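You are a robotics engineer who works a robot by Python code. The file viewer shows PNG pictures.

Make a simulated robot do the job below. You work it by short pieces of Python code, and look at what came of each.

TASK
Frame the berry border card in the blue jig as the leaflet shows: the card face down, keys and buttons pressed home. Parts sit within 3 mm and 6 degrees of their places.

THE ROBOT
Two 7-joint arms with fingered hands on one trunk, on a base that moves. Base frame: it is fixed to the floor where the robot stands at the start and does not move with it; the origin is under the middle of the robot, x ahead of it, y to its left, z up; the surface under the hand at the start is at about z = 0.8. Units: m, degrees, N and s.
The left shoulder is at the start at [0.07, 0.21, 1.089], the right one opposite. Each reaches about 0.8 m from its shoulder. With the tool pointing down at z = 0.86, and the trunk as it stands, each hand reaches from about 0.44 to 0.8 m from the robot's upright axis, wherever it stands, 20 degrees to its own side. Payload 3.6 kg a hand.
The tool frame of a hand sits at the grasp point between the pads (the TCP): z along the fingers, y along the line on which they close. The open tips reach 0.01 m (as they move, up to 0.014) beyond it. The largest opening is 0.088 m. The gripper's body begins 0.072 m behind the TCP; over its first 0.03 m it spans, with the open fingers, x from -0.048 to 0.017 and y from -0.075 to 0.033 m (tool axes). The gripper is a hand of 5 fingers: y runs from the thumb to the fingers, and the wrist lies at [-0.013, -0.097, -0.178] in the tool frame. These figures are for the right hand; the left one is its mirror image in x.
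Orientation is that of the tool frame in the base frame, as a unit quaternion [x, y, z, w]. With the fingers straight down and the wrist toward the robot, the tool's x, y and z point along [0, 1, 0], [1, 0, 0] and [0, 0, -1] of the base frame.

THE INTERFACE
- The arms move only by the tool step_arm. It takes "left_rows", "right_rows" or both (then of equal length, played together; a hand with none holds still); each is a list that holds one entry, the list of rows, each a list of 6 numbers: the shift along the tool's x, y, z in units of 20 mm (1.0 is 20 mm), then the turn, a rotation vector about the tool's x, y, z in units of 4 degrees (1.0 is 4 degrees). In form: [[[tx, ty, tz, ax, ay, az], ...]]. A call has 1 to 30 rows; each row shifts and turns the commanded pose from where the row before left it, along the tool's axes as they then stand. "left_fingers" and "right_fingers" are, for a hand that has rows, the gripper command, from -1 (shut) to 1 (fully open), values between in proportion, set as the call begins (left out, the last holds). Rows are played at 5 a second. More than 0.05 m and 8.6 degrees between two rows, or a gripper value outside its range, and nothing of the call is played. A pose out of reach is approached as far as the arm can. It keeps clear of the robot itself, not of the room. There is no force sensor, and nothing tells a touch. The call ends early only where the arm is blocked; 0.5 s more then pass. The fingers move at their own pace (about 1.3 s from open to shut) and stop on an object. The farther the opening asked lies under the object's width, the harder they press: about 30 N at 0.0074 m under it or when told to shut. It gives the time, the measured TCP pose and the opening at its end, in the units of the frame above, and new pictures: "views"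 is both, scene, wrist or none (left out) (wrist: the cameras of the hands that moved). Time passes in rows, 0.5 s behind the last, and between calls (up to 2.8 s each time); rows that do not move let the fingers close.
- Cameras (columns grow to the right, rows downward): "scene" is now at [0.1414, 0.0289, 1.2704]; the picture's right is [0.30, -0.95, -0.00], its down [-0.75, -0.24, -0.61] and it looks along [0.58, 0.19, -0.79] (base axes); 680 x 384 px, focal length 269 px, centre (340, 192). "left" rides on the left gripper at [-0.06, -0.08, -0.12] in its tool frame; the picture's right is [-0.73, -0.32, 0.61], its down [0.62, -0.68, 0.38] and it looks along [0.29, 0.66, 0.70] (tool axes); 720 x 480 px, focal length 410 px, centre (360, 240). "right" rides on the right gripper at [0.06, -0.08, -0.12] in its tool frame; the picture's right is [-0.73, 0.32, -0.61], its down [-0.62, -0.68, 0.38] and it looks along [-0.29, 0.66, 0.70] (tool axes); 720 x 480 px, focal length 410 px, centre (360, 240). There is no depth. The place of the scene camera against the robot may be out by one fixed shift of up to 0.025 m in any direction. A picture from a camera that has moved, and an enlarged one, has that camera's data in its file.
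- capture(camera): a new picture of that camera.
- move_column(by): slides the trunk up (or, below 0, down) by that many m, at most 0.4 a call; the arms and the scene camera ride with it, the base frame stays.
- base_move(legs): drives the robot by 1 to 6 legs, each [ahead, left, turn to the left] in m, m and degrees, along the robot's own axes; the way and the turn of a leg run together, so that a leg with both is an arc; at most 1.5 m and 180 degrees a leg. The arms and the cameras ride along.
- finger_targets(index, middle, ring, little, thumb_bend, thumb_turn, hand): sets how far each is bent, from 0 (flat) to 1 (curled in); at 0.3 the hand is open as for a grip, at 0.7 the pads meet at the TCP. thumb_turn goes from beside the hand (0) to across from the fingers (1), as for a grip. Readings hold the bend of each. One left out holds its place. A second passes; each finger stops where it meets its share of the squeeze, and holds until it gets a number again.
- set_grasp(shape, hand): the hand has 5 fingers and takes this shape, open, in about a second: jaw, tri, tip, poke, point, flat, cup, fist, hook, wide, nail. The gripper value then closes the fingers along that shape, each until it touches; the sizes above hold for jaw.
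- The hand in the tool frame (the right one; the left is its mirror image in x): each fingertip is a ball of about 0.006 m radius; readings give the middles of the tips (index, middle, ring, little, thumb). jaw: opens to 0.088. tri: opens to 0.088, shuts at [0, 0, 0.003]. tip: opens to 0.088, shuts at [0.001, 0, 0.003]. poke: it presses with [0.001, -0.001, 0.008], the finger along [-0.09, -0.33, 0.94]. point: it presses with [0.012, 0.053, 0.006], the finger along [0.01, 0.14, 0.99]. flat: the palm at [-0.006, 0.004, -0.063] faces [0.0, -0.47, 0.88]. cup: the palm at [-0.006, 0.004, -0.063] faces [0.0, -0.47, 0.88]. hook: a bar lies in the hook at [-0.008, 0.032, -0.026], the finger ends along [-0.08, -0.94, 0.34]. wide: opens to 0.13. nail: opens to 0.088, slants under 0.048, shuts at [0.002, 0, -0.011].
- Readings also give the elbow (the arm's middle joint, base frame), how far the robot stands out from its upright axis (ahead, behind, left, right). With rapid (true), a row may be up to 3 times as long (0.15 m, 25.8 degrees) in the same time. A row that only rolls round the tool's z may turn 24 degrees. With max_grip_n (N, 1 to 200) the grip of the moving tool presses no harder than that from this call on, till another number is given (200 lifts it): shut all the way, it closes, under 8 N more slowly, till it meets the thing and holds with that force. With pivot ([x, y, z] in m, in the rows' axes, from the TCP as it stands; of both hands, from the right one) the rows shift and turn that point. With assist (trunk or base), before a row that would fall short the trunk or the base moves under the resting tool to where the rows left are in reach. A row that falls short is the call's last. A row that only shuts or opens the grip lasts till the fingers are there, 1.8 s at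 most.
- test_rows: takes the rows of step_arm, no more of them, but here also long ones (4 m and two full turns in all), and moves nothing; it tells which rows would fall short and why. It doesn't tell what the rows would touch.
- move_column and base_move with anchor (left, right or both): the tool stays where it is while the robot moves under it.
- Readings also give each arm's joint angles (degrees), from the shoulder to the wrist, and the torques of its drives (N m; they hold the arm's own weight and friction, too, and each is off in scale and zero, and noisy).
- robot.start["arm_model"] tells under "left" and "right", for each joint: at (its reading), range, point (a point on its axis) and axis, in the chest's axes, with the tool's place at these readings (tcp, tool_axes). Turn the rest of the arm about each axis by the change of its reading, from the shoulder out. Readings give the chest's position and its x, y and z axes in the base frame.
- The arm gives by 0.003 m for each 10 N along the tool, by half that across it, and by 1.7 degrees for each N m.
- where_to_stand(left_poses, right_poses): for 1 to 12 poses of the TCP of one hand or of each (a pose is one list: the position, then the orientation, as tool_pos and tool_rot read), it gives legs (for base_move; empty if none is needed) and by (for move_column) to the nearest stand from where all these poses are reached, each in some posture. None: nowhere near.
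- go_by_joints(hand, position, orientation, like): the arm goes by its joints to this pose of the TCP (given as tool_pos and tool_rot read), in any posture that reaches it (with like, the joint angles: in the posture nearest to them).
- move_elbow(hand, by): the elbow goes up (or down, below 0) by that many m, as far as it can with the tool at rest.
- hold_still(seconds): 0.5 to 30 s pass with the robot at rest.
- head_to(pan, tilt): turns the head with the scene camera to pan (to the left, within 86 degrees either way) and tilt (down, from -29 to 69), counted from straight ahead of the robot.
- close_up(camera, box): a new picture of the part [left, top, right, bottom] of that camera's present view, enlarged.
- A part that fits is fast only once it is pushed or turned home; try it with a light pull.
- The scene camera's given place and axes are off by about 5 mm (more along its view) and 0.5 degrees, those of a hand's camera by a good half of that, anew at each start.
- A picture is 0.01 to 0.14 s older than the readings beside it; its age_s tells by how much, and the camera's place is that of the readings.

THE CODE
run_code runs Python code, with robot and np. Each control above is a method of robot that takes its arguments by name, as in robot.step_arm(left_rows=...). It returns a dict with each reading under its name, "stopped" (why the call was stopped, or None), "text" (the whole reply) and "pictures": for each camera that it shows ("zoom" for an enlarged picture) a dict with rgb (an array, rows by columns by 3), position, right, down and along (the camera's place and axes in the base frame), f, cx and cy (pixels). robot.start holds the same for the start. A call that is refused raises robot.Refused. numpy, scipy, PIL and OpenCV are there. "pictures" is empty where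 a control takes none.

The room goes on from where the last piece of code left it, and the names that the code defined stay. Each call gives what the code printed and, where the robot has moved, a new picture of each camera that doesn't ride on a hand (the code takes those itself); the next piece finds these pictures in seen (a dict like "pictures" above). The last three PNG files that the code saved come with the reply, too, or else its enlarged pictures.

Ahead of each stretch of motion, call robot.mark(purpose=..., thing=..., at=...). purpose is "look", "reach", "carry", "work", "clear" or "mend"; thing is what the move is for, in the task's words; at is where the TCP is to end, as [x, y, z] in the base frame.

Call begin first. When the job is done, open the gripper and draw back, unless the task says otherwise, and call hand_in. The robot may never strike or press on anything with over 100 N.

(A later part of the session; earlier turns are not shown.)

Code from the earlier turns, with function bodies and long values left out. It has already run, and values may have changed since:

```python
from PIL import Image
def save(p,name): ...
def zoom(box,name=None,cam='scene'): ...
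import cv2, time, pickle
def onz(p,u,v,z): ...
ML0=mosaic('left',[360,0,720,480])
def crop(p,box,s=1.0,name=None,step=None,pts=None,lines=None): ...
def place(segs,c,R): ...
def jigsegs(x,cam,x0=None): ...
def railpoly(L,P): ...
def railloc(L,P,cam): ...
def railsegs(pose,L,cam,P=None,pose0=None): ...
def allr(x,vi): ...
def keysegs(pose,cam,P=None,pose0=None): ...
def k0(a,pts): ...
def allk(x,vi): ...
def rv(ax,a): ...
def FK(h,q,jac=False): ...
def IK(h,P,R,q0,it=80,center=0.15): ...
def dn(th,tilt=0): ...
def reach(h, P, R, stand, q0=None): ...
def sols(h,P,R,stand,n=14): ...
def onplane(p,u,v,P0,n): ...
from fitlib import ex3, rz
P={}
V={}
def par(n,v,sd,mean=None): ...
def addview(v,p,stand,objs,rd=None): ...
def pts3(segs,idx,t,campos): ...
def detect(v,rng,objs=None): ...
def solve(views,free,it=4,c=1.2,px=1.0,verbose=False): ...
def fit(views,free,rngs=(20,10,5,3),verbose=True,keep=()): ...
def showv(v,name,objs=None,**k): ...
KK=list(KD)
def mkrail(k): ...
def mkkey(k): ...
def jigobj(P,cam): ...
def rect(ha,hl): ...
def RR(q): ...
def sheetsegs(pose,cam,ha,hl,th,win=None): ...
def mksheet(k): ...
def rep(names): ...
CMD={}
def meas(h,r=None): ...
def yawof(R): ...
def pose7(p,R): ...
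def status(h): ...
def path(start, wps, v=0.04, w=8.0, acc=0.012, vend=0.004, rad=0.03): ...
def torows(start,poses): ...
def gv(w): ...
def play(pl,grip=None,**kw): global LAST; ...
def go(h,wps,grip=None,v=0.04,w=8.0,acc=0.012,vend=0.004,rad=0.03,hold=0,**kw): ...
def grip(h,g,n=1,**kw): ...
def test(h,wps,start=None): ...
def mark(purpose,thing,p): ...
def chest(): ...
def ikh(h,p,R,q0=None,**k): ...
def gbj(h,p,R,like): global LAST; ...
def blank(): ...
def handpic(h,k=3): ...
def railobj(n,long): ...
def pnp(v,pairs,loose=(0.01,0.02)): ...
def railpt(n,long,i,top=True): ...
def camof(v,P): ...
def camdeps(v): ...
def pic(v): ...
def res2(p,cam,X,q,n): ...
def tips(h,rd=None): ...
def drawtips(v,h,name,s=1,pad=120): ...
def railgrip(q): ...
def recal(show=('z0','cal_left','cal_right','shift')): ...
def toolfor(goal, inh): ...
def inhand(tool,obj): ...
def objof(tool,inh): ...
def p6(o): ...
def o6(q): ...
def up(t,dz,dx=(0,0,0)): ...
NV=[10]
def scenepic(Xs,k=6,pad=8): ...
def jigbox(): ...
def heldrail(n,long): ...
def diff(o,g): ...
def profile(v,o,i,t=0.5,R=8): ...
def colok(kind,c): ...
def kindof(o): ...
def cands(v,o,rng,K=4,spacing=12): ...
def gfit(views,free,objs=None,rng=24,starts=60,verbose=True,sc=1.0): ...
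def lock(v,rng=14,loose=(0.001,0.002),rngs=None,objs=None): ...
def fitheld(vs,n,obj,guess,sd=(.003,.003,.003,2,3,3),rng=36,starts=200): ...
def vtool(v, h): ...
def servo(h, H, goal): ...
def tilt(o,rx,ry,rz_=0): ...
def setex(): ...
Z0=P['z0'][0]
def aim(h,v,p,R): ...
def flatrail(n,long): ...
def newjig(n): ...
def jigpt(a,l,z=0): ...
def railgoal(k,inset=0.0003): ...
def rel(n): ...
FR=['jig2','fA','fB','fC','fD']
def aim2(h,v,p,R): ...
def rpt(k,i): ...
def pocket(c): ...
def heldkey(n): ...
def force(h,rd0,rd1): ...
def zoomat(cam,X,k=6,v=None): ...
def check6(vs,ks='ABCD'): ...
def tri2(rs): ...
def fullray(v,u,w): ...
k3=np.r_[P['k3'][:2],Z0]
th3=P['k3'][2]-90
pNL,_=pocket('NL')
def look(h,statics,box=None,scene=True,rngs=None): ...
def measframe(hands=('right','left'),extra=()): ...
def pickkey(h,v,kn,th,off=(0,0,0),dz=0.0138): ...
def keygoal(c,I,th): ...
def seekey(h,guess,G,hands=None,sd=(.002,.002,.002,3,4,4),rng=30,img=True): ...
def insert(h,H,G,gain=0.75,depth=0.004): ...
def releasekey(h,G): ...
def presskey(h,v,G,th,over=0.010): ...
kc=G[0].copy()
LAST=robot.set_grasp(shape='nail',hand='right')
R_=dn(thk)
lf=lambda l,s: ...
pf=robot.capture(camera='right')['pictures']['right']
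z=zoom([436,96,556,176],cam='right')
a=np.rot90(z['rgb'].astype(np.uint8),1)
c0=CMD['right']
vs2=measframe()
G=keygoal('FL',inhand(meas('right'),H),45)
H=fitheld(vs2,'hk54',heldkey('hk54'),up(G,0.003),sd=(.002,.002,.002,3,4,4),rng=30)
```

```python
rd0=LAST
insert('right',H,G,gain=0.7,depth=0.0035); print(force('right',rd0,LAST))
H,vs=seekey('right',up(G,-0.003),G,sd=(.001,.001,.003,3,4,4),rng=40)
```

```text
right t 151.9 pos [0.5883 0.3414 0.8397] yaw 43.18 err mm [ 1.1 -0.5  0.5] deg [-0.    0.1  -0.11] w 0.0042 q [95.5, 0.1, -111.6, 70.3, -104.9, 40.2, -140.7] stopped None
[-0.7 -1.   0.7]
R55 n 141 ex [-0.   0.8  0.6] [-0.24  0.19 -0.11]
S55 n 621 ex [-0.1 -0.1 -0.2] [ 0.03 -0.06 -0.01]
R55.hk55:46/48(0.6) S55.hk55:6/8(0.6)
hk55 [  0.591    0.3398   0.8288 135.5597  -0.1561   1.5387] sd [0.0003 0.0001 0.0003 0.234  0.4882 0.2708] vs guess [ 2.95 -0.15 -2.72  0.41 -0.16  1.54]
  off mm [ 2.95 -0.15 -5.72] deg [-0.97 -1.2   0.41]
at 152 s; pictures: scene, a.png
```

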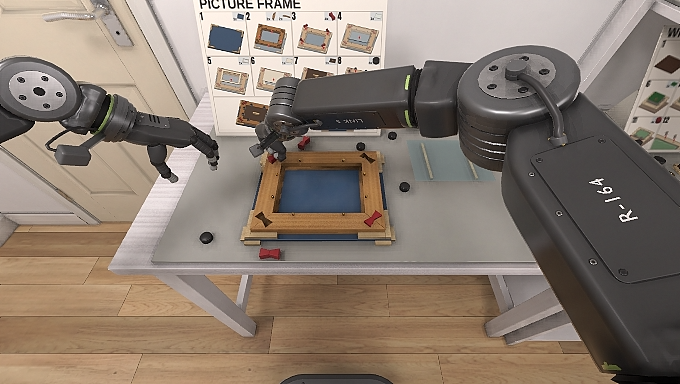

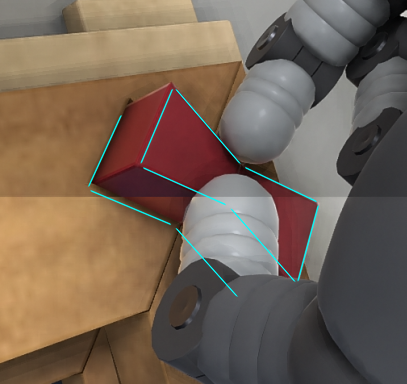

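```python
def heldkeytop(n): return ([n,'kd'],lambda P,cam:[s if i%2==0 else None for i,s in enumerate(keysegs(P[n],cam,dict(zip(KK,P['kd']))))])
def seetop(h,guess,G,hands=None,rng=30):
    vs=look(hands or [h],FR); n='hk%d'%NV[0]
    H=fitheld(vs,n,heldkeytop(n),guess,sd=(.0006,.0006,.003,2,3,3),rng=rng); diff(H,G); return H,vs
H,vs=seetop('right',up(G,-0.0035),G)
for dz in(-0.004,-0.003,-0.003):
    go('right',[up(CMD['right'],dz)],v=0.0008,vend=0.0008); print('F',force('right',rd0,LAST))
    H,vs=seetop('right',up(H,dz*0.8),G)
showv(vs[0],'a.png',objs=['hk%d'%NV[0]],pad=110,maxw=480)
```

```text
R56 n 141 ex [-0.   0.8  0.7] [-0.24  0.19 -0.11]
S56 n 623 ex [-0.1 -0.1 -0.2] [ 0.03 -0.06 -0.01]
R56.hk56:39/41(0.1) S56.hk56:8/8(0.1)
hk56 [  0.588    0.34     0.8313 135.5199  -0.368    0.8321] sd [0.0005 0.0001 0.0004 0.258  0.4857 0.3466] vs guess [ 0.01  0.01  0.36  0.37 -0.37  0.83]
  off mm [ 0.01  0.01 -3.14] deg [-0.32 -0.85  0.37]
right t 153.3 pos [0.589  0.3406 0.835 ] yaw 43.18 err mm [ 1.8 -1.3 -0.2] deg [-0.    0.1  -0.11] w 0.0042 q [95.0, 0.0, -111.8, 69.9, -105.2, 39.9, -140.7] stopped None
F [-0.5 -0.5  0.3]
R57 n 128 ex [ 0.5  0.8 -0.7] [-0.22  0.19  0.04]
S57 n 613 ex [-0.1 -0.1 -0.1] [ 0.03 -0.06 -0.01]
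R57.hk57:40/41(0.2) S57.hk57:7/7(0.2)
hk57 [  0.5877   0.3399   0.8284 135.0743  -0.5808   1.2848] sd [0.0005 0.0001 0.0004 0.2621 0.4914 0.3552] vs guess [-0.35 -0.04  0.22 -0.45 -0.21  0.45]
  off mm [-0.34 -0.04 -6.12] deg [-0.5  -1.32 -0.08]
right t 154.4 pos [0.5883 0.3407 0.8331] yaw 43.18 err mm [ 1.1 -1.3  0.9] deg [-0.    0.1  -0.11] w 0.0042 q [94.8, -0.1, -112.0, 69.9, -105.6, 39.7, -140.3] stopped None
F [-1.7 -2.3  0.8]
R58 n 120 ex [ 0.8  0.2 -0.3] [-0.23  0.19 -0.01]
S58 n 612 ex [-0.1 -0.1 -0.1] [ 0.02 -0.06 -0.  ]
R58.hk58:39/41(0.3) S58.hk58:5/7(0.3)
hk58 [  0.5876   0.34     0.8256 134.9974  -0.1484   1.3164] sd [0.0005 0.0001 0.0004 0.2614 0.477  0.3551] vs guess [-0.1   0.06 -0.37 -0.08  0.43  0.03]
  off mm [-0.45  0.02 -8.88] deg [-0.82 -1.04 -0.15]
right t 155.4 pos [0.5888 0.3401 0.8332] yaw 43.18 err mm [ 1.6 -1.9  4. ] deg [-0.    0.1  -0.11] w 0.005 q [94.5, -0.2, -112.1, 69.6, -105.7, 39.5, -140.5] stopped None
F [-1.7 -0.9 -2.1]
R59 n 118 ex [ 1.2  1.4 -0.4] [-0.18  0.23  0.02]
S59 n 612 ex [-0.  -0.1 -0.1] [ 0.03 -0.05  0.  ]
R59.hk59:38/41(0.3) S59.hk59:7/7(0.4)
hk59 [  0.5875   0.34     0.8237 135.1524  -1.5034  -0.3266] sd [0.0005 0.0001 0.0004 0.252  0.4769 0.3385] vs guess [-0.08  0.04  0.45  0.15 -1.35 -1.64]
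  off mm [ -0.53   0.06 -10.83] deg [ 1.3  -0.83  0.  ]
at 155 s; pictures: scene, a.png
```

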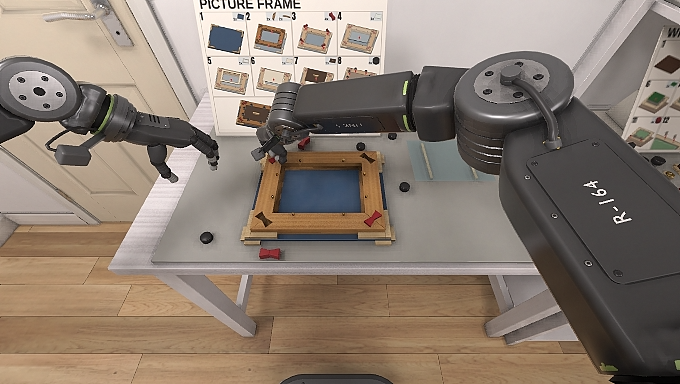

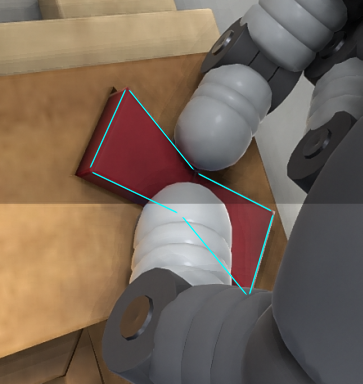

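```python
cn=up(CMD['right'],-0.001); Rn=cn[1]; ax=Rn[:,0]*[1,1,0]
play({'right':[up(cn,0.003),up(cn,0.0045)]},{'right':gv(0.016)})
top_=(cn[0]-ax*0.0065+[0,0,0.010],Rn)
go('right',[up(cn,0.009),top_],v=0.004,rad=0.002)
H,vs=seetop('right',H,G)
showv(vs[0],'a.png',objs=['hk%d'%NV[0]],pad=110,maxw=480)
```

```text
right t 156.4 pos [0.589  0.3413 0.8328] yaw 43.18 err mm [ 1.8 -0.7  0.1] deg [-0.    0.1  -0.11] w 0.0165 q [94.7, -0.1, -111.9, 69.7, -105.4, 39.7, -140.6] stopped None
right t 157.5 pos [0.5937 0.3369 0.8386] yaw 43.18 err mm [ 2.1 -0.3  0.4] deg [-0.    0.1  -0.11] w 0.0166 q [95.1, 0.6, -111.5, 69.6, -104.3, 39.9, -142.2] stopped None
R60 n 177 ex [ 0.2  2.2 -1. ] [-0.2   0.12 -0.06]
S60 n 629 ex [-0.1 -0.1 -0.1] [ 0.03 -0.05  0.  ]
R60.hk60:38/38(0.1) S60.hk60:9/9(0.2)
hk60 [  0.5876   0.34     0.8234 135.1241  -0.7905  -0.5381] sd [0.0004 0.0002 0.0004 0.2887 0.5537 0.4503] vs guess [ 0.09  0.   -0.24 -0.03  0.71 -0.21]
  off mm [ -0.44   0.06 -11.07] deg [ 0.94 -0.18 -0.03]
at 157 s; pictures: scene, a.png
```

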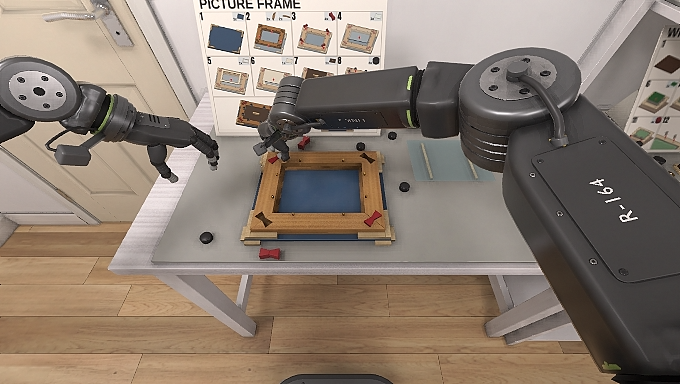

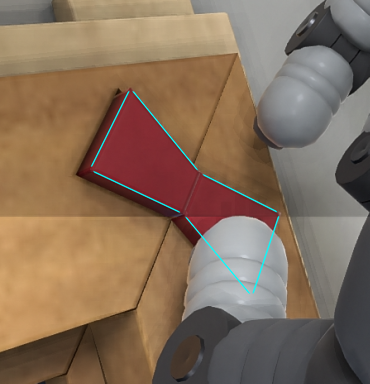

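```python
mark('work','far left key',top_[0])
top_=(top_[0]+Rn@[0.001,0.001,0],Rn)
play({'right':[top_]},{'right':-1},max_grip_n=15); rd0=LAST; print(LAST['right_fingertips'][0],LAST['right_fingertips'][4])
z0_=zoomat('right',kc+R_@[0.004,0,0],k=4)
go('right',[up(top_,-0.020)],v=0.004,vend=0.002,hold=4); print(force('right',rd0,LAST),LAST['right_fingertips'][0],LAST['right_fingertips'][4])
z1=zoomat('right',kc+R_@[0.004,0,0],k=4)
go('right',[top_],v=0.006)
rd0=LAST
go('right',[up(cn,0.007),up(cn,0.0065),up(cn,0.0015)],grip=gv(0.022),v=0.0016,vend=0.0015,rad=0.001); print(force('right',rd0,LAST))
grip('right',-1,n=3,max_grip_n=5); print(LAST['right_fingertips'],LAST['right_width'])
z2=zoomat('right',kc+R_@[0.004,0,0],k=4); rd0=LAST
go('right',[up(cn,0.0065)],v=0.0015,vend=0.0015); print(force('right',rd0,LAST),LAST['right_fingertips'][0],LAST['right_fingertips'][4])
z3=zoomat('right',kc+R_@[0.004,0,0],k=4)
cc=lambda z:z['rgb'][48:432,100:620]
Image.fromarray(np.concatenate([np.concatenate([cc(z0_),cc(z1)],1),np.concatenate([cc(z2),cc(z3)],1)],0).astype(np.uint8)).save('a.png')
```

```text
right t 158.2 pos [0.5931 0.3359 0.8389] yaw 43.18 err mm [ 1.4 -2.7  0.8] deg [-0.    0.1  -0.11] w 0.0045 q [95.0, 0.4, -111.5, 69.3, -104.2, 39.9, -142.4] stopped None
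[0.0035, 0.0066, -0.0098] [0.0021, -0.0101, -0.0111]
right t 160.4 pos [0.594  0.3355 0.8313] yaw 43.08 err mm [ 2.3 -3.2 13.2] deg [ 0.45 -0.03 -0.2 ] w 0.0006 q [93.7, -0.1, -111.8, 67.9, -104.8, 38.9, -142.5] stopped None
[ -3.9   1.6 -24. ] [0.0046, 0.0012, -0.012] [0.0019, -0.0055, -0.0131]
right t 161.7 pos [0.5923 0.3372 0.8382] yaw 43.07 err mm [ 0.7 -1.4  0.1] deg [-0.21 -0.05 -0.22] w 0.0 q [95.0, 0.4, -111.4, 69.4, -104.3, 40.0, -142.3] stopped None
right t 163.6 pos [0.5889 0.3394 0.8321] yaw 43.07 err mm [ 1.8 -2.5  2.4] deg [-0.06 -0.   -0.22] w 0.022 q [94.4, -0.1, -111.9, 69.6, -105.8, 39.6, -140.7] stopped None
[ 2.5  2.8 -3.4]
right t 165.6 pos [0.5889 0.3394 0.8323] yaw 43.07 err mm [ 1.8 -2.5  2.6] deg [-0.06 -0.   -0.22] w 0.003 q [94.4, -0.1, -111.9, 69.5, -105.7, 39.6, -140.7] stopped None
[[0.003, 0.0066, -0.0094], [-0.0075, -0.0026, -0.047], [-0.0211, -0.0057, -0.0529], [-0.0293, -0.0062, -0.0573], [0.0022, -0.012, -0.0111]] 0.003
right t 166.9 pos [0.5887 0.3393 0.8348] yaw 43.07 err mm [ 1.5 -2.7  0.1] deg [-0.06 -0.   -0.22] w 0.0036 q [94.8, 0.0, -111.7, 69.9, -105.4, 39.9, -140.8] stopped None
[ 0.4 -0.1  1.7] [0.003, 0.0066, -0.0094] [0.0022, -0.012, -0.0111]
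at 167 s; pictures: scene, a.png
```

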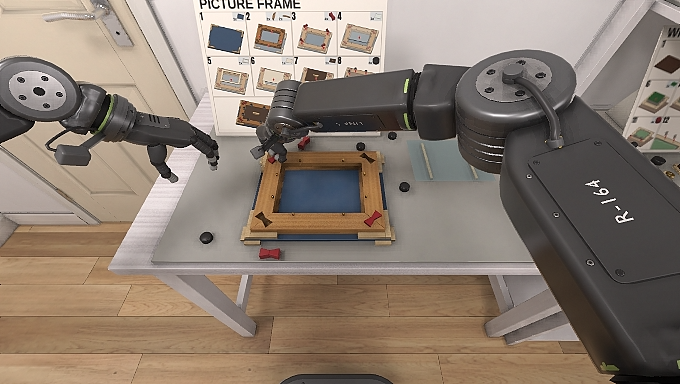

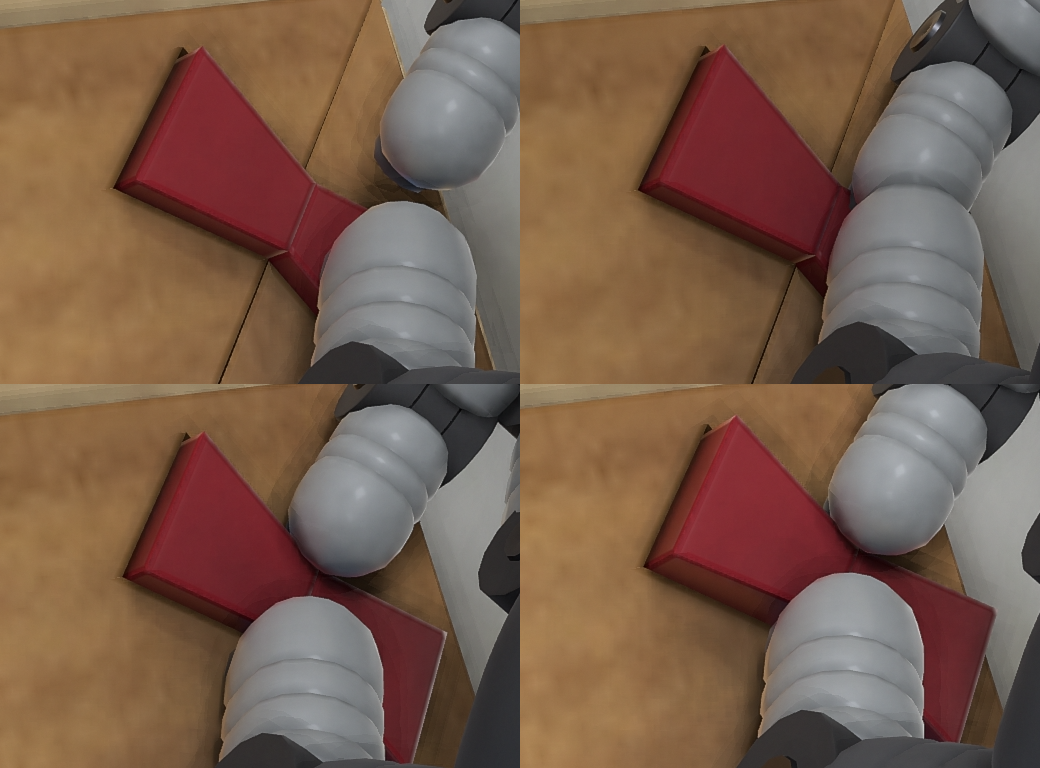

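```python
play({'right':[up(cn,0.005),up(cn,0.0035),up(cn,0.003)]})
play({'right':[up(cn,0.0035),up(cn,0.0045)]},{'right':gv(0.016)})
top_=(top_[0]+ax*0.005,Rn)
go('right',[up(cn,0.010),top_],v=0.004,rad=0.002)
play({'right':[top_]},{'right':-1},max_grip_n=15); rd0=LAST
go('right',[up(top_,-0.018)],v=0.004,vend=0.002,hold=1); print(force('right',rd0,LAST))
mark('clear','far left key',[0.56,0.02,0.93])
go('right',[up(top_,0.035),((0.56,0.02,0.93),dn(10))],v=0.04,rad=0.02)
vs=measframe(['left']); crop(V[vs[1]],[0,0,3000,3000],0.9,'a.png')
print(LAST['trunk travel left (down, up)'],LAST['chest position'])
```

```text
right t 167.7 pos [0.5899 0.3413 0.8326] yaw 43.07 err mm [ 2.7 -0.7  1.4] deg [-0.06 -0.   -0.22] w 0.0037 q [94.4, -0.1, -111.8, 69.6, -105.7, 39.7, -140.7] stopped None
right t 169.4 pos [0.5891 0.341  0.8327] yaw 43.07 err mm [ 1.9 -0.9  0. ] deg [-0.06 -0.   -0.22] w 0.0156 q [94.6, 0.0, -111.8, 69.9, -105.8, 39.8, -140.4] stopped None
right t 170.2 pos [0.5906 0.3398 0.8388] yaw 43.07 err mm [ 2.3 -2.5  0.7] deg [-0.21 -0.05 -0.22] w 0.0156 q [95.0, 0.1, -111.4, 69.7, -104.9, 40.2, -141.3] stopped None
right t 171.7 pos [0.5906 0.3398 0.8389] yaw 43.07 err mm [ 2.3 -2.5  0.8] deg [-0.06 -0.   -0.22] w 0.0 q [95.0, 0.1, -111.4, 69.7, -104.9, 40.2, -141.3] stopped None
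right t 173.1 pos [0.5921 0.341  0.8326] yaw 43.20 err mm [ 3.8 -1.3 12.5] deg [ 0.44 -0.29 -0.09] w 0.0 q [93.8, -0.4, -111.7, 68.3, -105.5, 39.1, -141.5] stopped None
[  0.7   3.7 -21.9]
right t 176.2 pos [0.5609 0.0166 0.9301] yaw 9.84 err mm [ 0.9 -3.4  0.1] deg [ 0.08  0.08 -0.16] w 0.0 q [115.7, 50.8, -118.3, 109.5, -108.7, 53.3, -122.5] stopped None
L61 n 497 ex [ 0.4 -0.2  1.6] [-0.    0.08 -0.09]
S61 n 632 ex [ 0.  -0.  -0.1] [ 0.02 -0.05 -0.01]
L61.jig2:94/95(0.3) L61.fA:97/108(0.3) L61.fB:77/80(0.5) L61.fC:92/115(0.7) L61.fD:108/111(0.3) S61.jig2:118/127(0.2) S61.fA:122/130(0.1) S61.fB:107/127(0.3) S61.fC:113/128(0.3) S61.fD:128/137(0.4)
fA [ -0.4911 124.9392] -90.0
fB [   0.4945 -125.7893] 89.97
fC [-103.4917   -0.511 ] 0.01
fD [103.1373  -0.4912] -179.73
NR gap 0.69 shear 0.62
NL gap 0.15 shear 0.21
FR gap 0.08 shear 0.02
FL gap 0.30 shear 0.19
[-0.621, 0.319] [-0.0421, 0.2019, 1.0866]
at 176 s; pictures: scene, a.png
```

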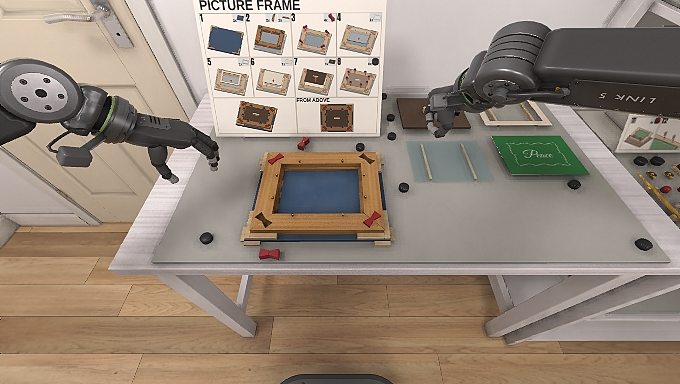

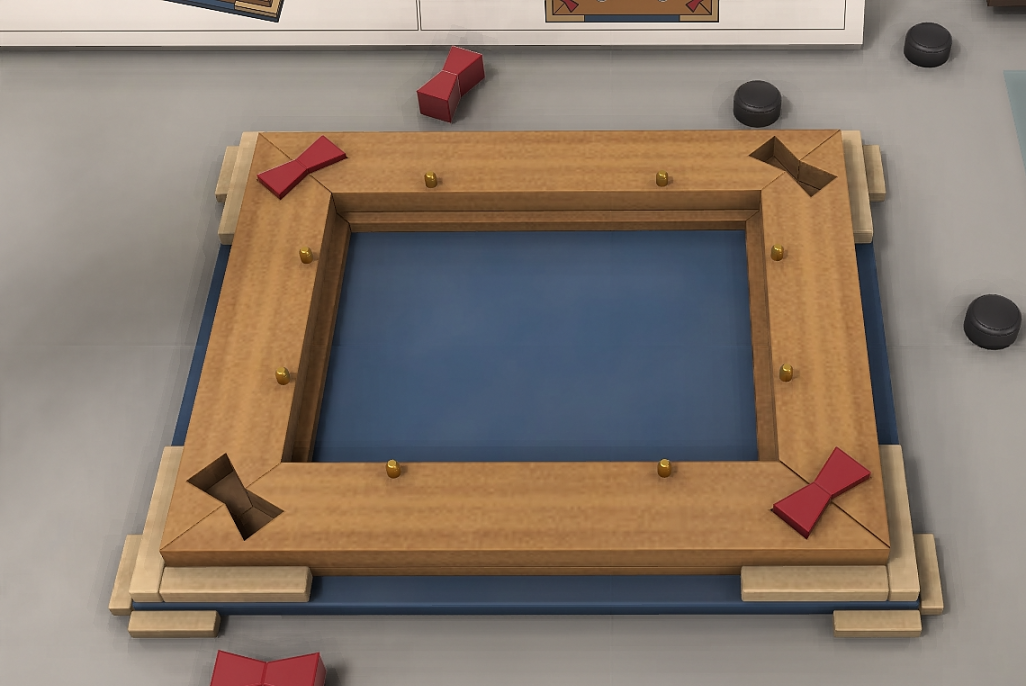

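```python
CMD['right']=meas('right')
QR=[100,20,-112,100,-120,60,-95]; QL=[85,40,-98,100,70,-60,30]
def mg_(h,p,R,st,q0=None):
    Rs=rz(st[2]); c=np.array([st[0],st[1],1.0884+st[3]])
    q,e,mg,el=IK(h,Rs.T@(np.array(p)-c),Rs.T@R,q0 or (QR if h=='right' else QL),it=36,center=0.3)
    return (min(mg,q[3]-20) if e<0.002 else -e*300),q
for dz in(0.04,0.08,0.12):
    st=(0.004,0.2065,0.25,dz); print(dz,[ (round(a),b.round(0)) for a,b in (mg_('left',k3+[0,0,0.05],dn(th3),st),mg_('left',k3+[0,0,0.014],dn(th3),st),mg_('left',pNL+[0,0,0.012],dn(-45),st))])
PO={'k1':('left',(0.661,0.285,0.823),-113),'FR':('left',(0.589,0.134,0.845),-45),'pane':('right',(0.603,-0.06,0.81),0),'mat':('right',(0.798,-0.28,0.82),0),'back':('right',(0.783,-0.06,0.83),0),'card':('right',(0.623,-0.28,0.81),0),
 'frR':('right',(0.508,0.237,0.84),0),'frRh':('right',(0.508,0.237,0.87),0),'frL':('left',(0.508,0.237,0.84),0)}
t=time.time(); out=[]
for a0 in(0.06,0.10,0.14):
  for l0 in(0.06,0.12,0.18):
    for hd in(-10,0,12):
      for dz in(0,0.08):
        m_={k:mg_(h,p_,dn(th),(a0,l0,hd,dz))[0] for k,(h,p_,th) in PO.items()}; out.append((min(m_.values()),(a0,l0,hd,dz),m_))
for o in sorted(out,key=lambda o:-o[0])[:10]: print(o[1],{k:round(v) for k,v in o[2].items()})
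print(time.time()-t)
```

```text
0.04 [(-4, array([  99.,   41., -125.,  144.,   34.,  -81.,  115.])), (-5, array([  87.,   43., -121.,  142.,   26.,  -81.,  111.])), (16, array([ 67.,  61., -86., 128.,  54., -51.,  29.]))]
0.08 [(-5, array([  86.,   43., -120.,  142.,   25.,  -81.,  110.])), (-8, array([  68.,   46., -109.,  138.,   16.,  -81.,  102.])), (20, array([ 60.,  60., -85., 124.,  49., -47.,  28.]))]
0.12 [(-8, array([  66.,   46., -108.,  137.,   15.,  -81.,  100.])), (-4, array([ 48.,  47., -95., 132.,   7., -81.,  92.])), (24, array([ 54.,  58., -85., 120.,  43., -44.,  28.]))]
(0.14, 0.12, 12, 0.08) {'k1': 2, 'FR': 28, 'pane': 3, 'mat': 12, 'back': 29, 'card': 22, 'frR': 8, 'frRh': 10, 'frL': 2}
(0.14, 0.12, 12, 0) {'k1': 0, 'FR': 26, 'pane': 7, 'mat': 12, 'back': 25, 'card': 28, 'frR': 12, 'frRh': 13, 'frL': 7}
(0.14, 0.06, 0, 0.08) {'k1': 5, 'FR': 26, 'pane': 11, 'mat': 24, 'back': 32, 'card': 21, 'frR': 0, 'frRh': 0, 'frL': 3}
(0.1, 0.06, 0, 0.08) {'k1': -2, 'FR': 32, 'pane': 14, 'mat': 6, 'back': 37, 'card': 26, 'frR': 3, 'frRh': 3, 'frL': 7}
(0.14, 0.06, 12, 0.08) {'k1': -3, 'FR': 30, 'pane': 5, 'mat': 32, 'back': 28, 'card': 13, 'frR': 7, 'frRh': 8, 'frL': 6}
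(0.14, 0.06, 12, 0) {'k1': -4, 'FR': 27, 'pane': 5, 'mat': 27, 'back': 22, 'card': 21, 'frR': 9, 'frRh': 11, 'frL': 4}
(0.1, 0.06, 0, 0) {'k1': -4, 'FR': 27, 'pane': 14, 'mat': 11, 'back': 30, 'card': 33, 'frR': 4, 'frRh': 4, 'frL': 3}
(0.14, 0.12, 0, 0) {'k1': 5, 'FR': 24, 'pane': 13, 'mat': 8, 'back': 29, 'card': 32, 'frR': 9, 'frRh': 10, 'frL': -6}
(0.14, 0.12, 0, 0.08) {'k1': 8, 'FR': 26, 'pane': 9, 'mat': 4, 'back': 35, 'card': 30, 'frR': 7, 'frRh': 7, 'frL': -6}
(0.1, 0.12, 0, 0) {'k1': 1, 'FR': 26, 'pane': 17, 'mat': -9, 'back': 32, 'card': 29, 'frR': 12, 'frRh': 13, 'frL': 4}
19.012562036514282
at 176 s; pictures: none, as the robot has not moved
```

```python
for st in[(0.004,0.2065,0.25,0),(0.004,0.2065,0.25,0.05),(-0.035,0.2065,0.25,0.0)]:
    print(st)
    for nm,p_,R_ in [('k3 0',k3+[0,0,0.014],dn(th3)),('k3 0 hi',k3+[0,0,0.05],dn(th3)),('k3 -12',k3+[0,0,0.014],dn(-12)),('k3 -20',k3+[0,0,0.014],dn(-20)),('k3 -91',k3+[0,0,0.014],dn(-91)),('NL-135',pNL+[0,0,0.012],dn(-135)),('NL-135hi',pNL+[0,0,0.04],dn(-135))]:
        a,b=mg_('left',p_,R_,st); print('  ',nm,round(a),b.round(0))
CMD['left']=meas('left')
test('left',[(k3+[0,0.01,0.06],dn(-91)),(k3+[0,0,0.014],dn(-91)),(k3+[0,0,0.06],dn(-91)),(pNL+[0,0,0.04],dn(-135)),(pNL+[0,0,0.01],dn(-135))])
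test('left',[(k3+[0,0.01,0.05],dn(-20)),(k3+[0,0,0.014],dn(-12))])
```

```text
(0.004, 0.2065, 0.25, 0)
   k3 0 -5 [ 100.   41. -124.  144.   35.  -81.  115.]
   k3 0 hi -12 [ 110.   41. -124.  144.   43.  -79.  115.]
   k3 -12 -7 [  87.   51. -112.  144.   31.  -78.   94.]
   k3 -20 -6 [  79.   56. -103.  144.   32.  -74.   80.]
   k3 -91 17 [ 70.  61. -86. 127.  93. -53. -32.]
   NL-135 5 [  90.   44. -101.   97.  126.  -76.  -91.]
   NL-135hi 3 [  94.   44. -102.   98.  129.  -78.  -89.]
(0.004, 0.2065, 0.25, 0.05)
   k3 0 -6 [  83.   43. -119.  141.   23.  -81.  109.]
   k3 0 hi -2 [  96.   41. -124.  144.   31.  -81.  114.]
   k3 -12 2 [  68.   52. -103.  142.   20.  -79.   87.]
   k3 -20 3 [ 62.  55. -97. 141.  21. -72.  76.]
   k3 -91 21 [ 62.  59. -86. 123.  88. -49. -35.]
   NL-135 7 [  82.   43. -100.   94.  122.  -74.  -93.]
   NL-135hi 6 [  86.   44. -101.   96.  124.  -75.  -92.]
(-0.035, 0.2065, 0.25, 0.0)
   k3 0 3 [  96.   44. -118.  139.   37.  -78.  105.]
   k3 0 hi 3 [ 106.   43. -119.  141.   45.  -76.  106.]
   k3 -12 5 [  86.   51. -107.  139.   35.  -74.   87.]
   k3 -20 5 [  79.   55. -100.  139.   36.  -69.   75.]
   k3 -91 26 [ 71.  57. -85. 118.  98. -54. -38.]
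   NL-135 2 [  90.   39. -103.   86.  129.  -79.  -96.]
   NL-135hi 0 [  94.   39. -103.   87.  132.  -81.  -95.]
every row is in reach
left fingertips at the last pose, as now bent (base frame): [[0.32, 0.403, 0.841], [0.332, 0.396, 0.841], [0.344, 0.388, 0.844], [0.354, 0.38, 0.854], [0.359, 0.456, 0.841]]
left hand would fall short: row 1, 2 (row 1: joint 4 at its end (1 is at the shoulder); short by 0.039 m and 9.0 degrees; the last pose is in reach with the trunk moved by 0.05 m; with assist the robot looks for a place from which the rows are in reach)
left fingertips at the last pose, as now bent (base frame): [[0.315, 0.39, 0.819], [0.315, 0.404, 0.819], [0.315, 0.418, 0.822], [0.316, 0.431, 0.832], [0.25, 0.394, 0.819]]
at 176 s; pictures: scene
```

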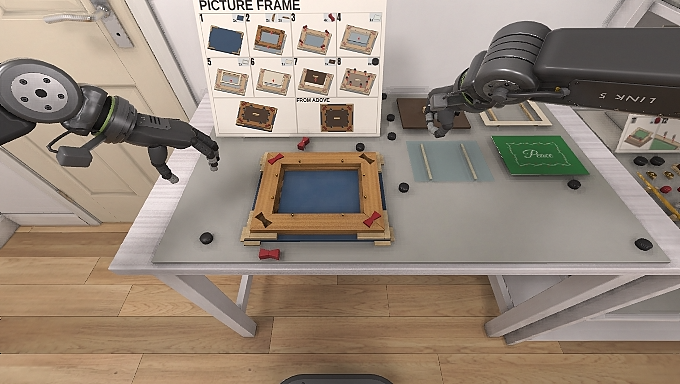

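```python
KEYNAME='near left key'
k3=np.r_[P['k3'][:2],Z0]; th3=P['k3'][2]-180
mark('reach',KEYNAME,k3+[0,0,0.014])
LAST=robot.set_grasp(shape='tip',hand='left')
go('left',[(k3+[0.01,0.015,0.07],dn(th3)),(k3+[0,0,0.04],dn(th3),0.012)],grip=gv(0.048),v=0.03); print(LAST['left_fingertips'])
vs=look('left',FR+['k3'],box=jigbox()+[[0.35,0.35,0.81]])
gfit(vs,['k3'],['k3'],rng=14); print(P['k3'],vtool(vs[0],'left')[0])
drawtips(vs[0],'left','a.png',0.6,pad=250)
```

```text
left t 179.6 pos [0.3643 0.3219 0.8487] yaw -91.07 err mm [0.5 0.8 0.1] deg [-0.04 -0.34  0.28] w 0.0478 q [88.2, 61.8, -100.4, 129.1, 100.0, -48.0, -31.8] stopped None
[[0.0, 0.0298, 0.0025], [0.007, -0.0033, -0.0392], [0.0205, -0.0066, -0.0476], [0.0306, -0.0069, -0.0523], [0.0002, -0.0306, 0.0014]]
L62 n 203 ex [ 0.1 -0.5 -1.5] [ 0.12 -0.02 -0.07]
S62 n 561 ex [-0.3 -0.   0.1] [-0.02 -0.06  0.04]
L62.k3:46/65(0.7) S62.k3:30/33(0.5)
[ 0.3641  0.3207 89.211 ] [0.3643 0.3215 0.8471]
at 180 s; pictures: scene, a.png
```

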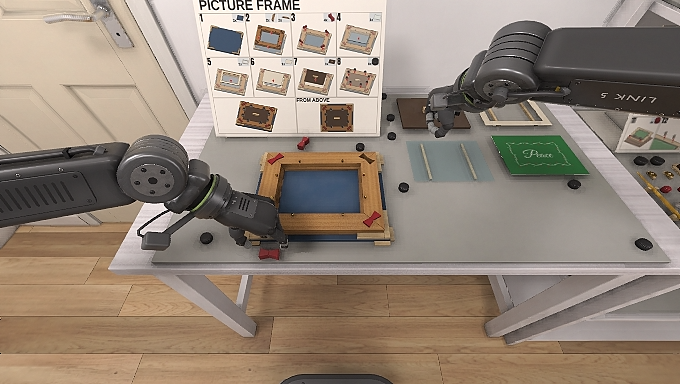

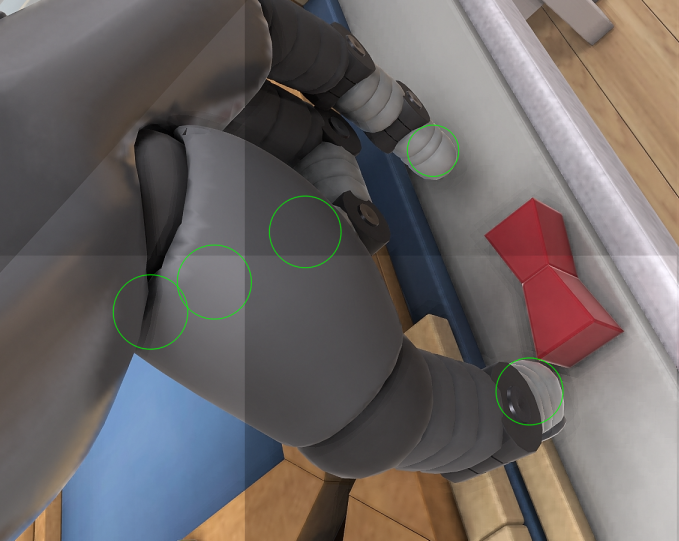

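```python
th3=P['k3'][2]-180
INH=pickkey('left',vs[0],'k3',th3,dz=0.0132)
G=keygoal('NL',INH,-135); tg=toolfor(G,INH)
mark('carry',KEYNAME,tg[0]+[0,0,-0.003])
c0=CMD['left']; hv=up(tg,0.005)
go('left',[up(c0,0.046),up(hv,0.016),(hv[0],hv[1],0.006)],v=0.03,rad=0.012,hold=1)
H,vs=seekey('left',objof(meas('left'),INH),G,sd=(.002,.002,.002,4,6,4),rng=40)
```

```text
left t 180.7 pos [0.3647 0.3209 0.8232] yaw -90.48 err mm [ 1.2  0.7 -0.2] deg [-0.03 -0.23  0.3 ] w 0.0478 q [85.0, 60.9, -101.9, 127.9, 96.3, -45.3, -31.6] stopped None
left t 182.3 pos [0.3647 0.3209 0.8232] yaw -90.48 err mm [ 1.2  0.7 -0.2] deg [-0.03 -0.23  0.3 ] w 0.0289 q [85.0, 60.9, -101.9, 127.9, 96.3, -45.3, -31.6] stopped None
[[-0.0004, 0.019, 0.0038], [0.0072, -0.0027, -0.0437], [0.0213, -0.0059, -0.0499], [0.0295, -0.0065, -0.0553], [-0.0002, -0.023, 0.0026]]
[-0.0007 -0.0001  0.0129]
NL gap 0.15 shear 0.21
left t 185.3 pos [0.4274 0.3388 0.8533] yaw -134.21 err mm [ 0.9 -0.2  0.9] deg [ 0.1  -0.47  0.3 ] w 0.0294 q [93.8, 44.8, -104.5, 99.3, 128.3, -74.1, -90.2] stopped None
L63 n 178 ex [0.7 1.4 0.8] [ 0.09 -0.01  0.05]
S63 n 580 ex [-0.   0.  -0.1] [ 0.   -0.06  0.01]
L63.hk63:63/66(0.4) S63.hk63:15/15(0.4)
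hk63 [ 0.4281  0.3421  0.8392 46.2802 -0.9762 -2.1422] sd [0.0001 0.0001 0.0001 0.1713 0.2255 0.2339] vs guess [ 1.1   2.76 -1.13  0.8  -0.72 -1.74]
  off mm [2.13 2.6  4.75] deg [ 0.85 -2.19  1.1 ]
at 185 s; pictures: scene, a.png
```

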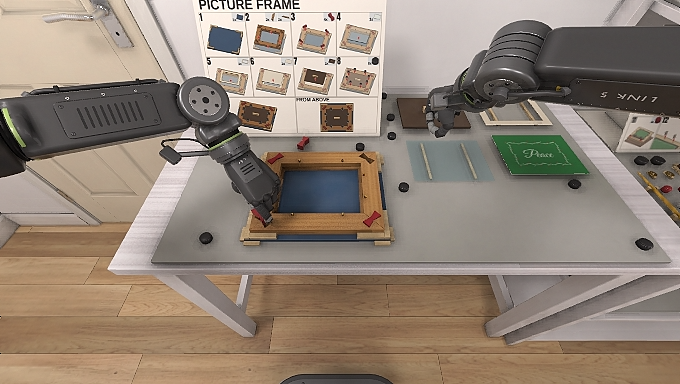

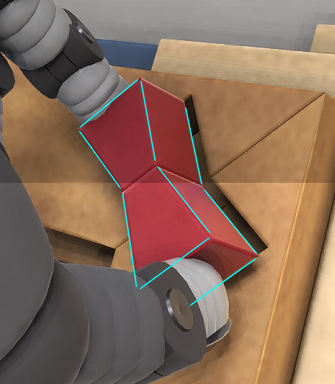

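```python
def tomouth(h,H,G,gain=0.85,z=0.0013):
    G2=(H[0]+(G[0]-H[0])*[gain,gain,1],G[1])
    go(h,[servo(h,H,up(G2,z))],v=0.0025,w=1.5,vend=0.0012)
tomouth('left',H,G,0.9)
H,vs=seekey('left',up(G,0.0013),G,rng=30)
```

```text
left t 186.1 pos [0.4252 0.3378 0.8499] yaw -135.40 err mm [0.2 0.9 0.8] deg [-0.02 -0.16  0.2 ] w 0.0294 q [93.6, 43.3, -106.9, 96.9, 131.5, -74.4, -93.5] stopped None
L64 n 169 ex [0.5 1.6 0.1] [ 0.02 -0.14  0.09]
S64 n 564 ex [ 0.   0.  -0.3] [ 0.   -0.06  0.01]
L64.hk64:62/66(0.3) S64.hk64:15/16(0.5)
hk64 [ 0.4255  0.3403  0.8358 45.2888 -0.038   0.2313] sd [0.0001 0.0001 0.0001 0.1698 0.225  0.2312] vs guess [-0.53  0.81  0.01  0.11 -0.04  0.23]
  off mm [-0.53  0.81  1.31] deg [-0.19  0.14  0.11]
at 186 s; pictures: scene, a.png
```

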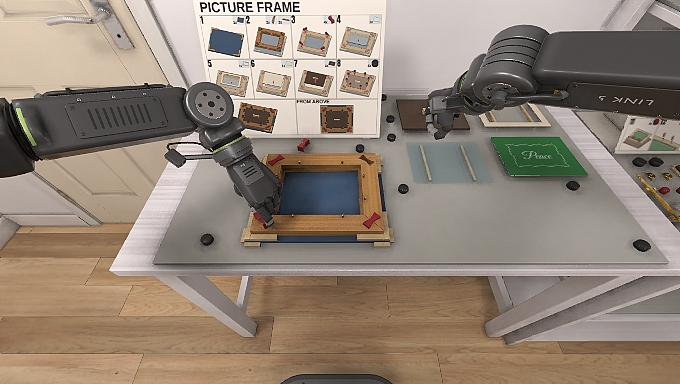

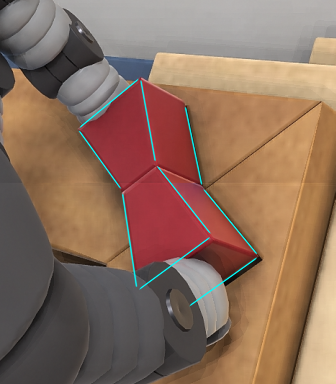

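```python
mark('work',KEYNAME,CMD['left'][0]+[0,0,-0.005]); rd0=LAST
insert('left',H,G,gain=0.85,depth=0.0045); print(force('left',rd0,LAST))
H,vs=seetop('left',up(G,-0.002),G); showv(vs[0],'a.png',objs=['hk%d'%NV[0]],pad=110,maxw=480)
```

```text
left t 187.2 pos [0.426  0.3368 0.8454] yaw -135.41 err mm [0.6 0.6 2.2] deg [-0.28 -0.38  0.32] w 0.0296 q [93.2, 43.1, -106.9, 96.8, 130.8, -73.9, -93.6] stopped None
[-1.  -0.1 -2.4]
L65 n 171 ex [0.5 1.3 0.6] [-0.05  0.1  -0.08]
S65 n 551 ex [0.1 0.  0. ] [ 0.01 -0.05  0.01]
L65.hk65:42/45(0.2) S65.hk65:8/8(0.6)
hk65 [ 0.4265  0.3396  0.8312 45.0778  0.9457  0.4327] sd [0.0001 0.0002 0.0002 0.19   0.5043 0.263 ] vs guess [ 0.48  0.1  -1.28 -0.1   0.95  0.43]
  off mm [ 0.48  0.1  -3.28] deg [ 0.36  0.98 -0.1 ]
at 187 s; pictures: scene, a.png
```

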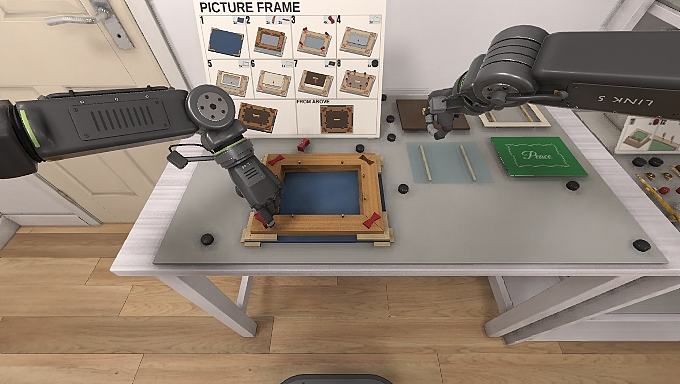

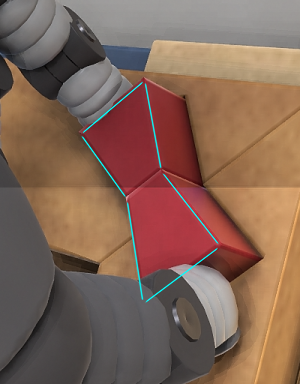

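```python
c0=CMD['left']
play({'left':[up(c0,0.0008),up(c0,0.0016),up(c0,0.002)]},{'left':gv(0.040)})
H,vs=seetop('left',up(G,-0.0115),G,rng=40)
assert H[0][2]-G[0][2]<-0.010
tl=vtool(vs[0],'left'); R_=c0[1]
ct=aim2('left',vs[0],G[0]+[0,0,0.0022+0.006+0.003]+R_@[0,0.001,0],R_)
go('left',[up(ct,0.006)],v=0.004)
go('left',[up(ct,0.0055),up(ct,0.002)],grip=gv(0.003),v=0.001,vend=0.001); rd0=LAST; print(LAST['left_fingertips'][0],LAST['left_fingertips'][4])
go('left',[up(ct,-0.011)],v=0.003,hold=1); print(force('left',rd0,LAST),LAST['left_fingertips'][0],LAST['left_fingertips'][4])
z1=zoomat('left',G[0],k=3); Image.fromarray(z1['rgb'].astype(np.uint8)).save('a.png')
```

```text
left t 188.9 pos [0.4264 0.3368 0.8455] yaw -135.41 err mm [1.  0.6 0.3] deg [-0.28 -0.38  0.32] w 0.0402 q [93.2, 43.1, -106.9, 96.7, 130.8, -74.0, -93.6] stopped None
L66 n 177 ex [0.1 0.5 1. ] [ 0.17 -0.02 -0.07]
S66 n 546 ex [ 0.2  0.2 -0.3] [-0.03 -0.04 -0.01]
L66.hk66:53/53(0.3) S66.hk66:9/9(0.8)
hk66 [ 0.4264  0.3392  0.8232 45.6334 -2.5193 -0.1492] sd [0.0001 0.0002 0.0001 0.1786 0.5825 0.2387] vs guess [ 0.43 -0.3   0.17  0.45 -2.52 -0.15]
  off mm [  0.43  -0.3  -11.33] deg [-1.66 -1.9   0.45]
left t 189.8 pos [0.4261 0.3395 0.8506] yaw -135.41 err mm [ 1.8  2.2 -0.1] deg [-0.28 -0.38  0.32] w 0.0393 q [93.6, 43.6, -106.5, 97.3, 131.1, -74.5, -93.2] stopped None
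left t 192.0 pos [0.4251 0.3375 0.8477] yaw -135.41 err mm [0.8 0.3 1. ] deg [-0.28 -0.38  0.32] w 0.0018 q [93.3, 43.5, -106.5, 97.1, 130.9, -74.3, -93.3] stopped None
[-0.0015, 0.0079, 0.0042] [0.0004, -0.0075, 0.0027]
left t 193.8 pos [0.427  0.337  0.8458] yaw -135.41 err mm [ 2.7 -0.3 12.1] deg [ 0.02 -0.55  0.31] w 0.0083 q [92.7, 43.1, -106.3, 96.3, 130.3, -74.4, -93.4] stopped None
[ -5.4  -2.4 -25.3] [-0.0029, 0.002, 0.0013] [-0.0011, -0.0054, -0.0003]
at 194 s; pictures: scene, a.png
```

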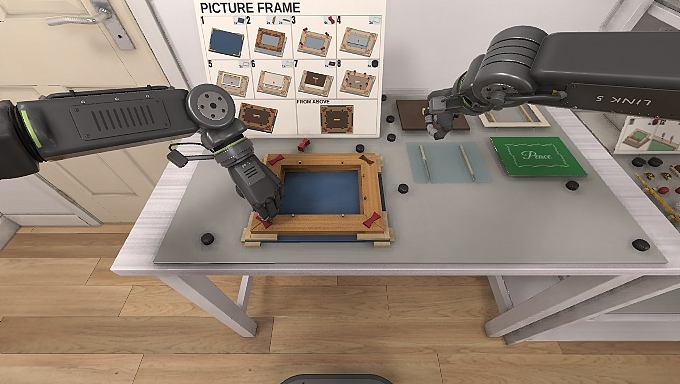

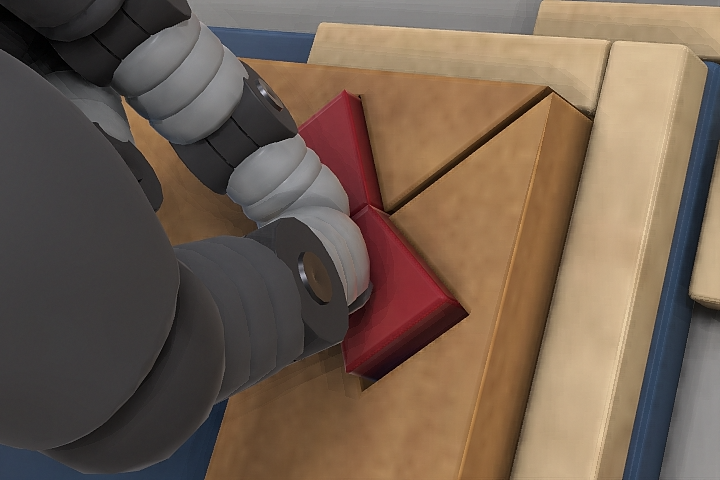

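```python
mark('clear',KEYNAME,[0.56,0.37,0.90])
go('left',[up(ct,0.03),((0.55,0.37,0.905),dn(-113))],v=0.03,rad=0.015)
mark('reach','glass pane: open the hand wide',CMD['right'][0])
LAST=robot.finger_targets(index=0,middle=0,ring=0,little=0,thumb_bend=0,thumb_turn=1,hand='right'); print(LAST['right_fingertips'],LAST['right_bend'],LAST['right_width'])
pr_=robot.capture(camera='right')['pictures']['right']; save(pr_,'a.png')
zb=zoomat('left',meas('right')[0]+[0,0,0.03],k=3); save(zb,'b.png')
```

```text
left t 196.6 pos [0.5507 0.3715 0.9052] yaw -112.76 err mm [0.7 1.5 0.2] deg [-0.11 -0.33  0.24] w 0.0062 q [99.8, 36.3, -108.7, 68.8, 139.5, -78.0, -90.0] stopped None
[[0.0063, 0.0529, -0.0025], [-0.0089, 0.0136, -0.0169], [-0.022, 0.0034, -0.0238], [-0.0323, -0.0007, -0.0349], [0.0019, -0.0644, -0.004]] [0.31, 0.75, 0.79, 0.82, 0.08, 0.95] 0.1028
at 199 s; pictures: scene, a.png, b.png
```

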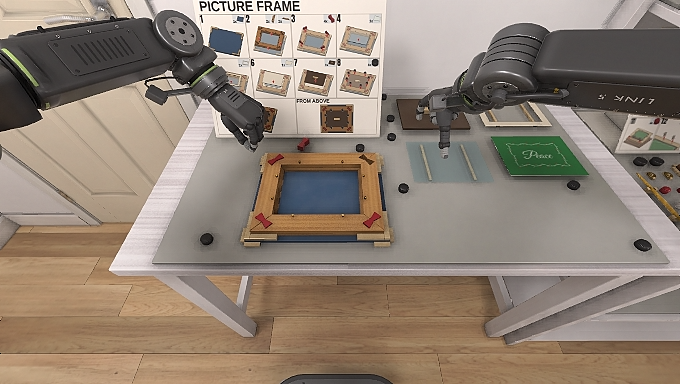

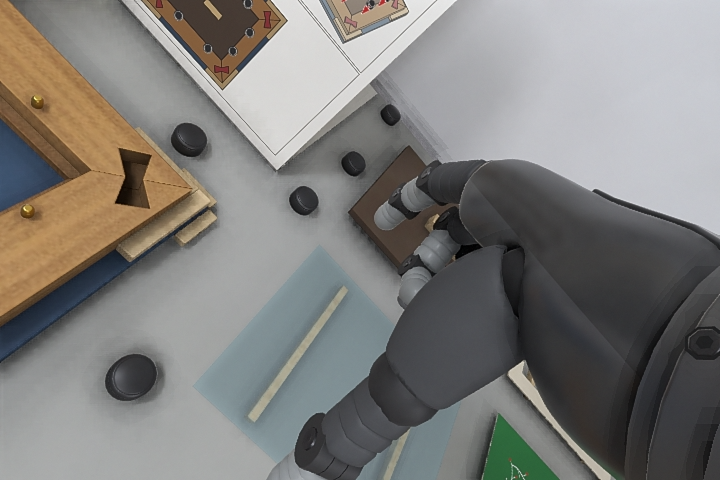

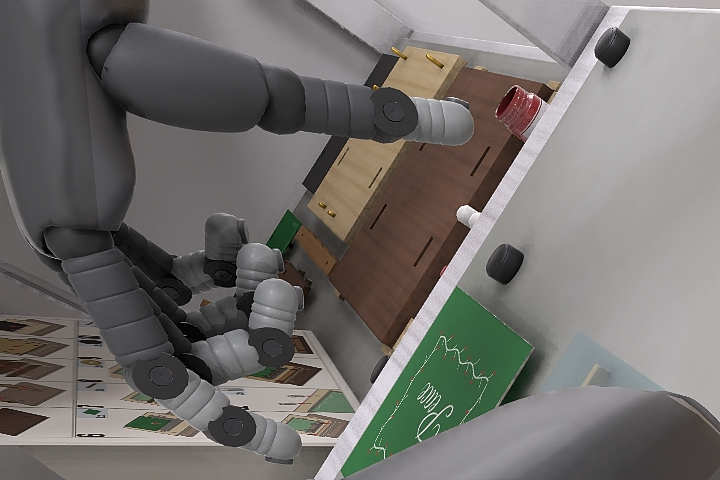

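```python
sp_=dict(seen['scene'],cam='scene'); addview('tmp',sp_,1,[]); pc=pic('tmp'); V.pop('tmp'); P.pop('ex_tmp')
print('legs',onz(pc,243,337,0),onz(pc,256,330,0),onz(pc,490,336,0),onz(pc,505,343,0),'base',onz(pc,282,383,0.15),onz(pc,300,374,0.15),onz(pc,372,374,0.15),onz(pc,392,383,0.15),'table edge',onz(pc,340,270,0.805))
PO['k1h']=('left',(0.661,0.285,0.86),-113); PO['frLh']=('left',(0.508,0.237,0.87),0)
out=[]
for a0 in(0.10,0.125,0.15):
  for l0 in(0.08,0.11,0.14):
    for hd in(0,6,12):
      for dz in(0,0.05,0.10):
        m_={k:mg_(h,p_,dn(th),(a0,l0,hd,dz))[0] for k,(h,p_,th) in PO.items() if k not in('FR','back','card')}; out.append((min(m_.values()),(a0,l0,hd,dz),m_))
for o in sorted(out,key=lambda o:-o[0])[:8]: print(o[1],{k:round(v) for k,v in o[2].items()})
a,b=pose7(np.array([0.798,-0.28,0.82]),dn(0)); a2,b2=pose7(np.array([0.508,0.237,0.84]),dn(0)); a3,b3=pose7(np.array([0.661,0.285,0.823]),dn(-113))
print(robot.where_to_stand(left_poses=[a3+b3,a2+b2],right_poses=[a+b,a2+b2])['text'])
```

```text
legs [ 0.3701  0.6062 -0.    ] [0.397  0.5564 0.    ] [ 0.3761 -0.4375  0.    ] [ 0.3502 -0.491  -0.    ] base [0.205  0.3927 0.15  ] [0.2306 0.3338 0.15  ] [0.2312 0.0845 0.15  ] [0.206  0.0183 0.15  ] table edge [0.3404 0.1935 0.805 ]
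(0.15, 0.14, 12, 0.05) {'k1': 4, 'pane': 7, 'mat': 8, 'frR': 10, 'frRh': 11, 'frL': 3, 'k1h': 3, 'frLh': 6}
(0.15, 0.11, 12, 0.05) {'k1': 3, 'pane': 7, 'mat': 18, 'frR': 9, 'frRh': 11, 'frL': 3, 'k1h': 2, 'frLh': 5}
(0.15, 0.14, 12, 0) {'k1': 3, 'pane': 6, 'mat': 8, 'frR': 12, 'frRh': 13, 'frL': 7, 'k1h': 1, 'frLh': 5}
(0.125, 0.08, 0, 0.1) {'k1': 4, 'pane': 8, 'mat': 10, 'frR': 4, 'frRh': 4, 'frL': 3, 'k1h': 4, 'frLh': 1}
(0.125, 0.11, 6, 0.1) {'k1': 3, 'pane': 5, 'mat': 5, 'frR': 8, 'frRh': 9, 'frL': 1, 'k1h': 2, 'frLh': 1}
(0.125, 0.11, 6, 0.05) {'k1': 2, 'pane': 12, 'mat': 9, 'frR': 10, 'frRh': 11, 'frL': 2, 'k1h': 1, 'frLh': 4}
(0.125, 0.14, 6, 0) {'k1': 2, 'pane': 14, 'mat': 1, 'frR': 13, 'frRh': 14, 'frL': 6, 'k1h': 1, 'frLh': 5}
(0.15, 0.14, 6, 0) {'k1': 5, 'pane': 10, 'mat': 7, 'frR': 12, 'frRh': 13, 'frL': 2, 'k1h': 4, 'frLh': 1}
legs: [[0.225, -0.075, 0.0], [0.0, 0.0, 15.0]]
by: 0.1
at 199 s; pictures: scene
```

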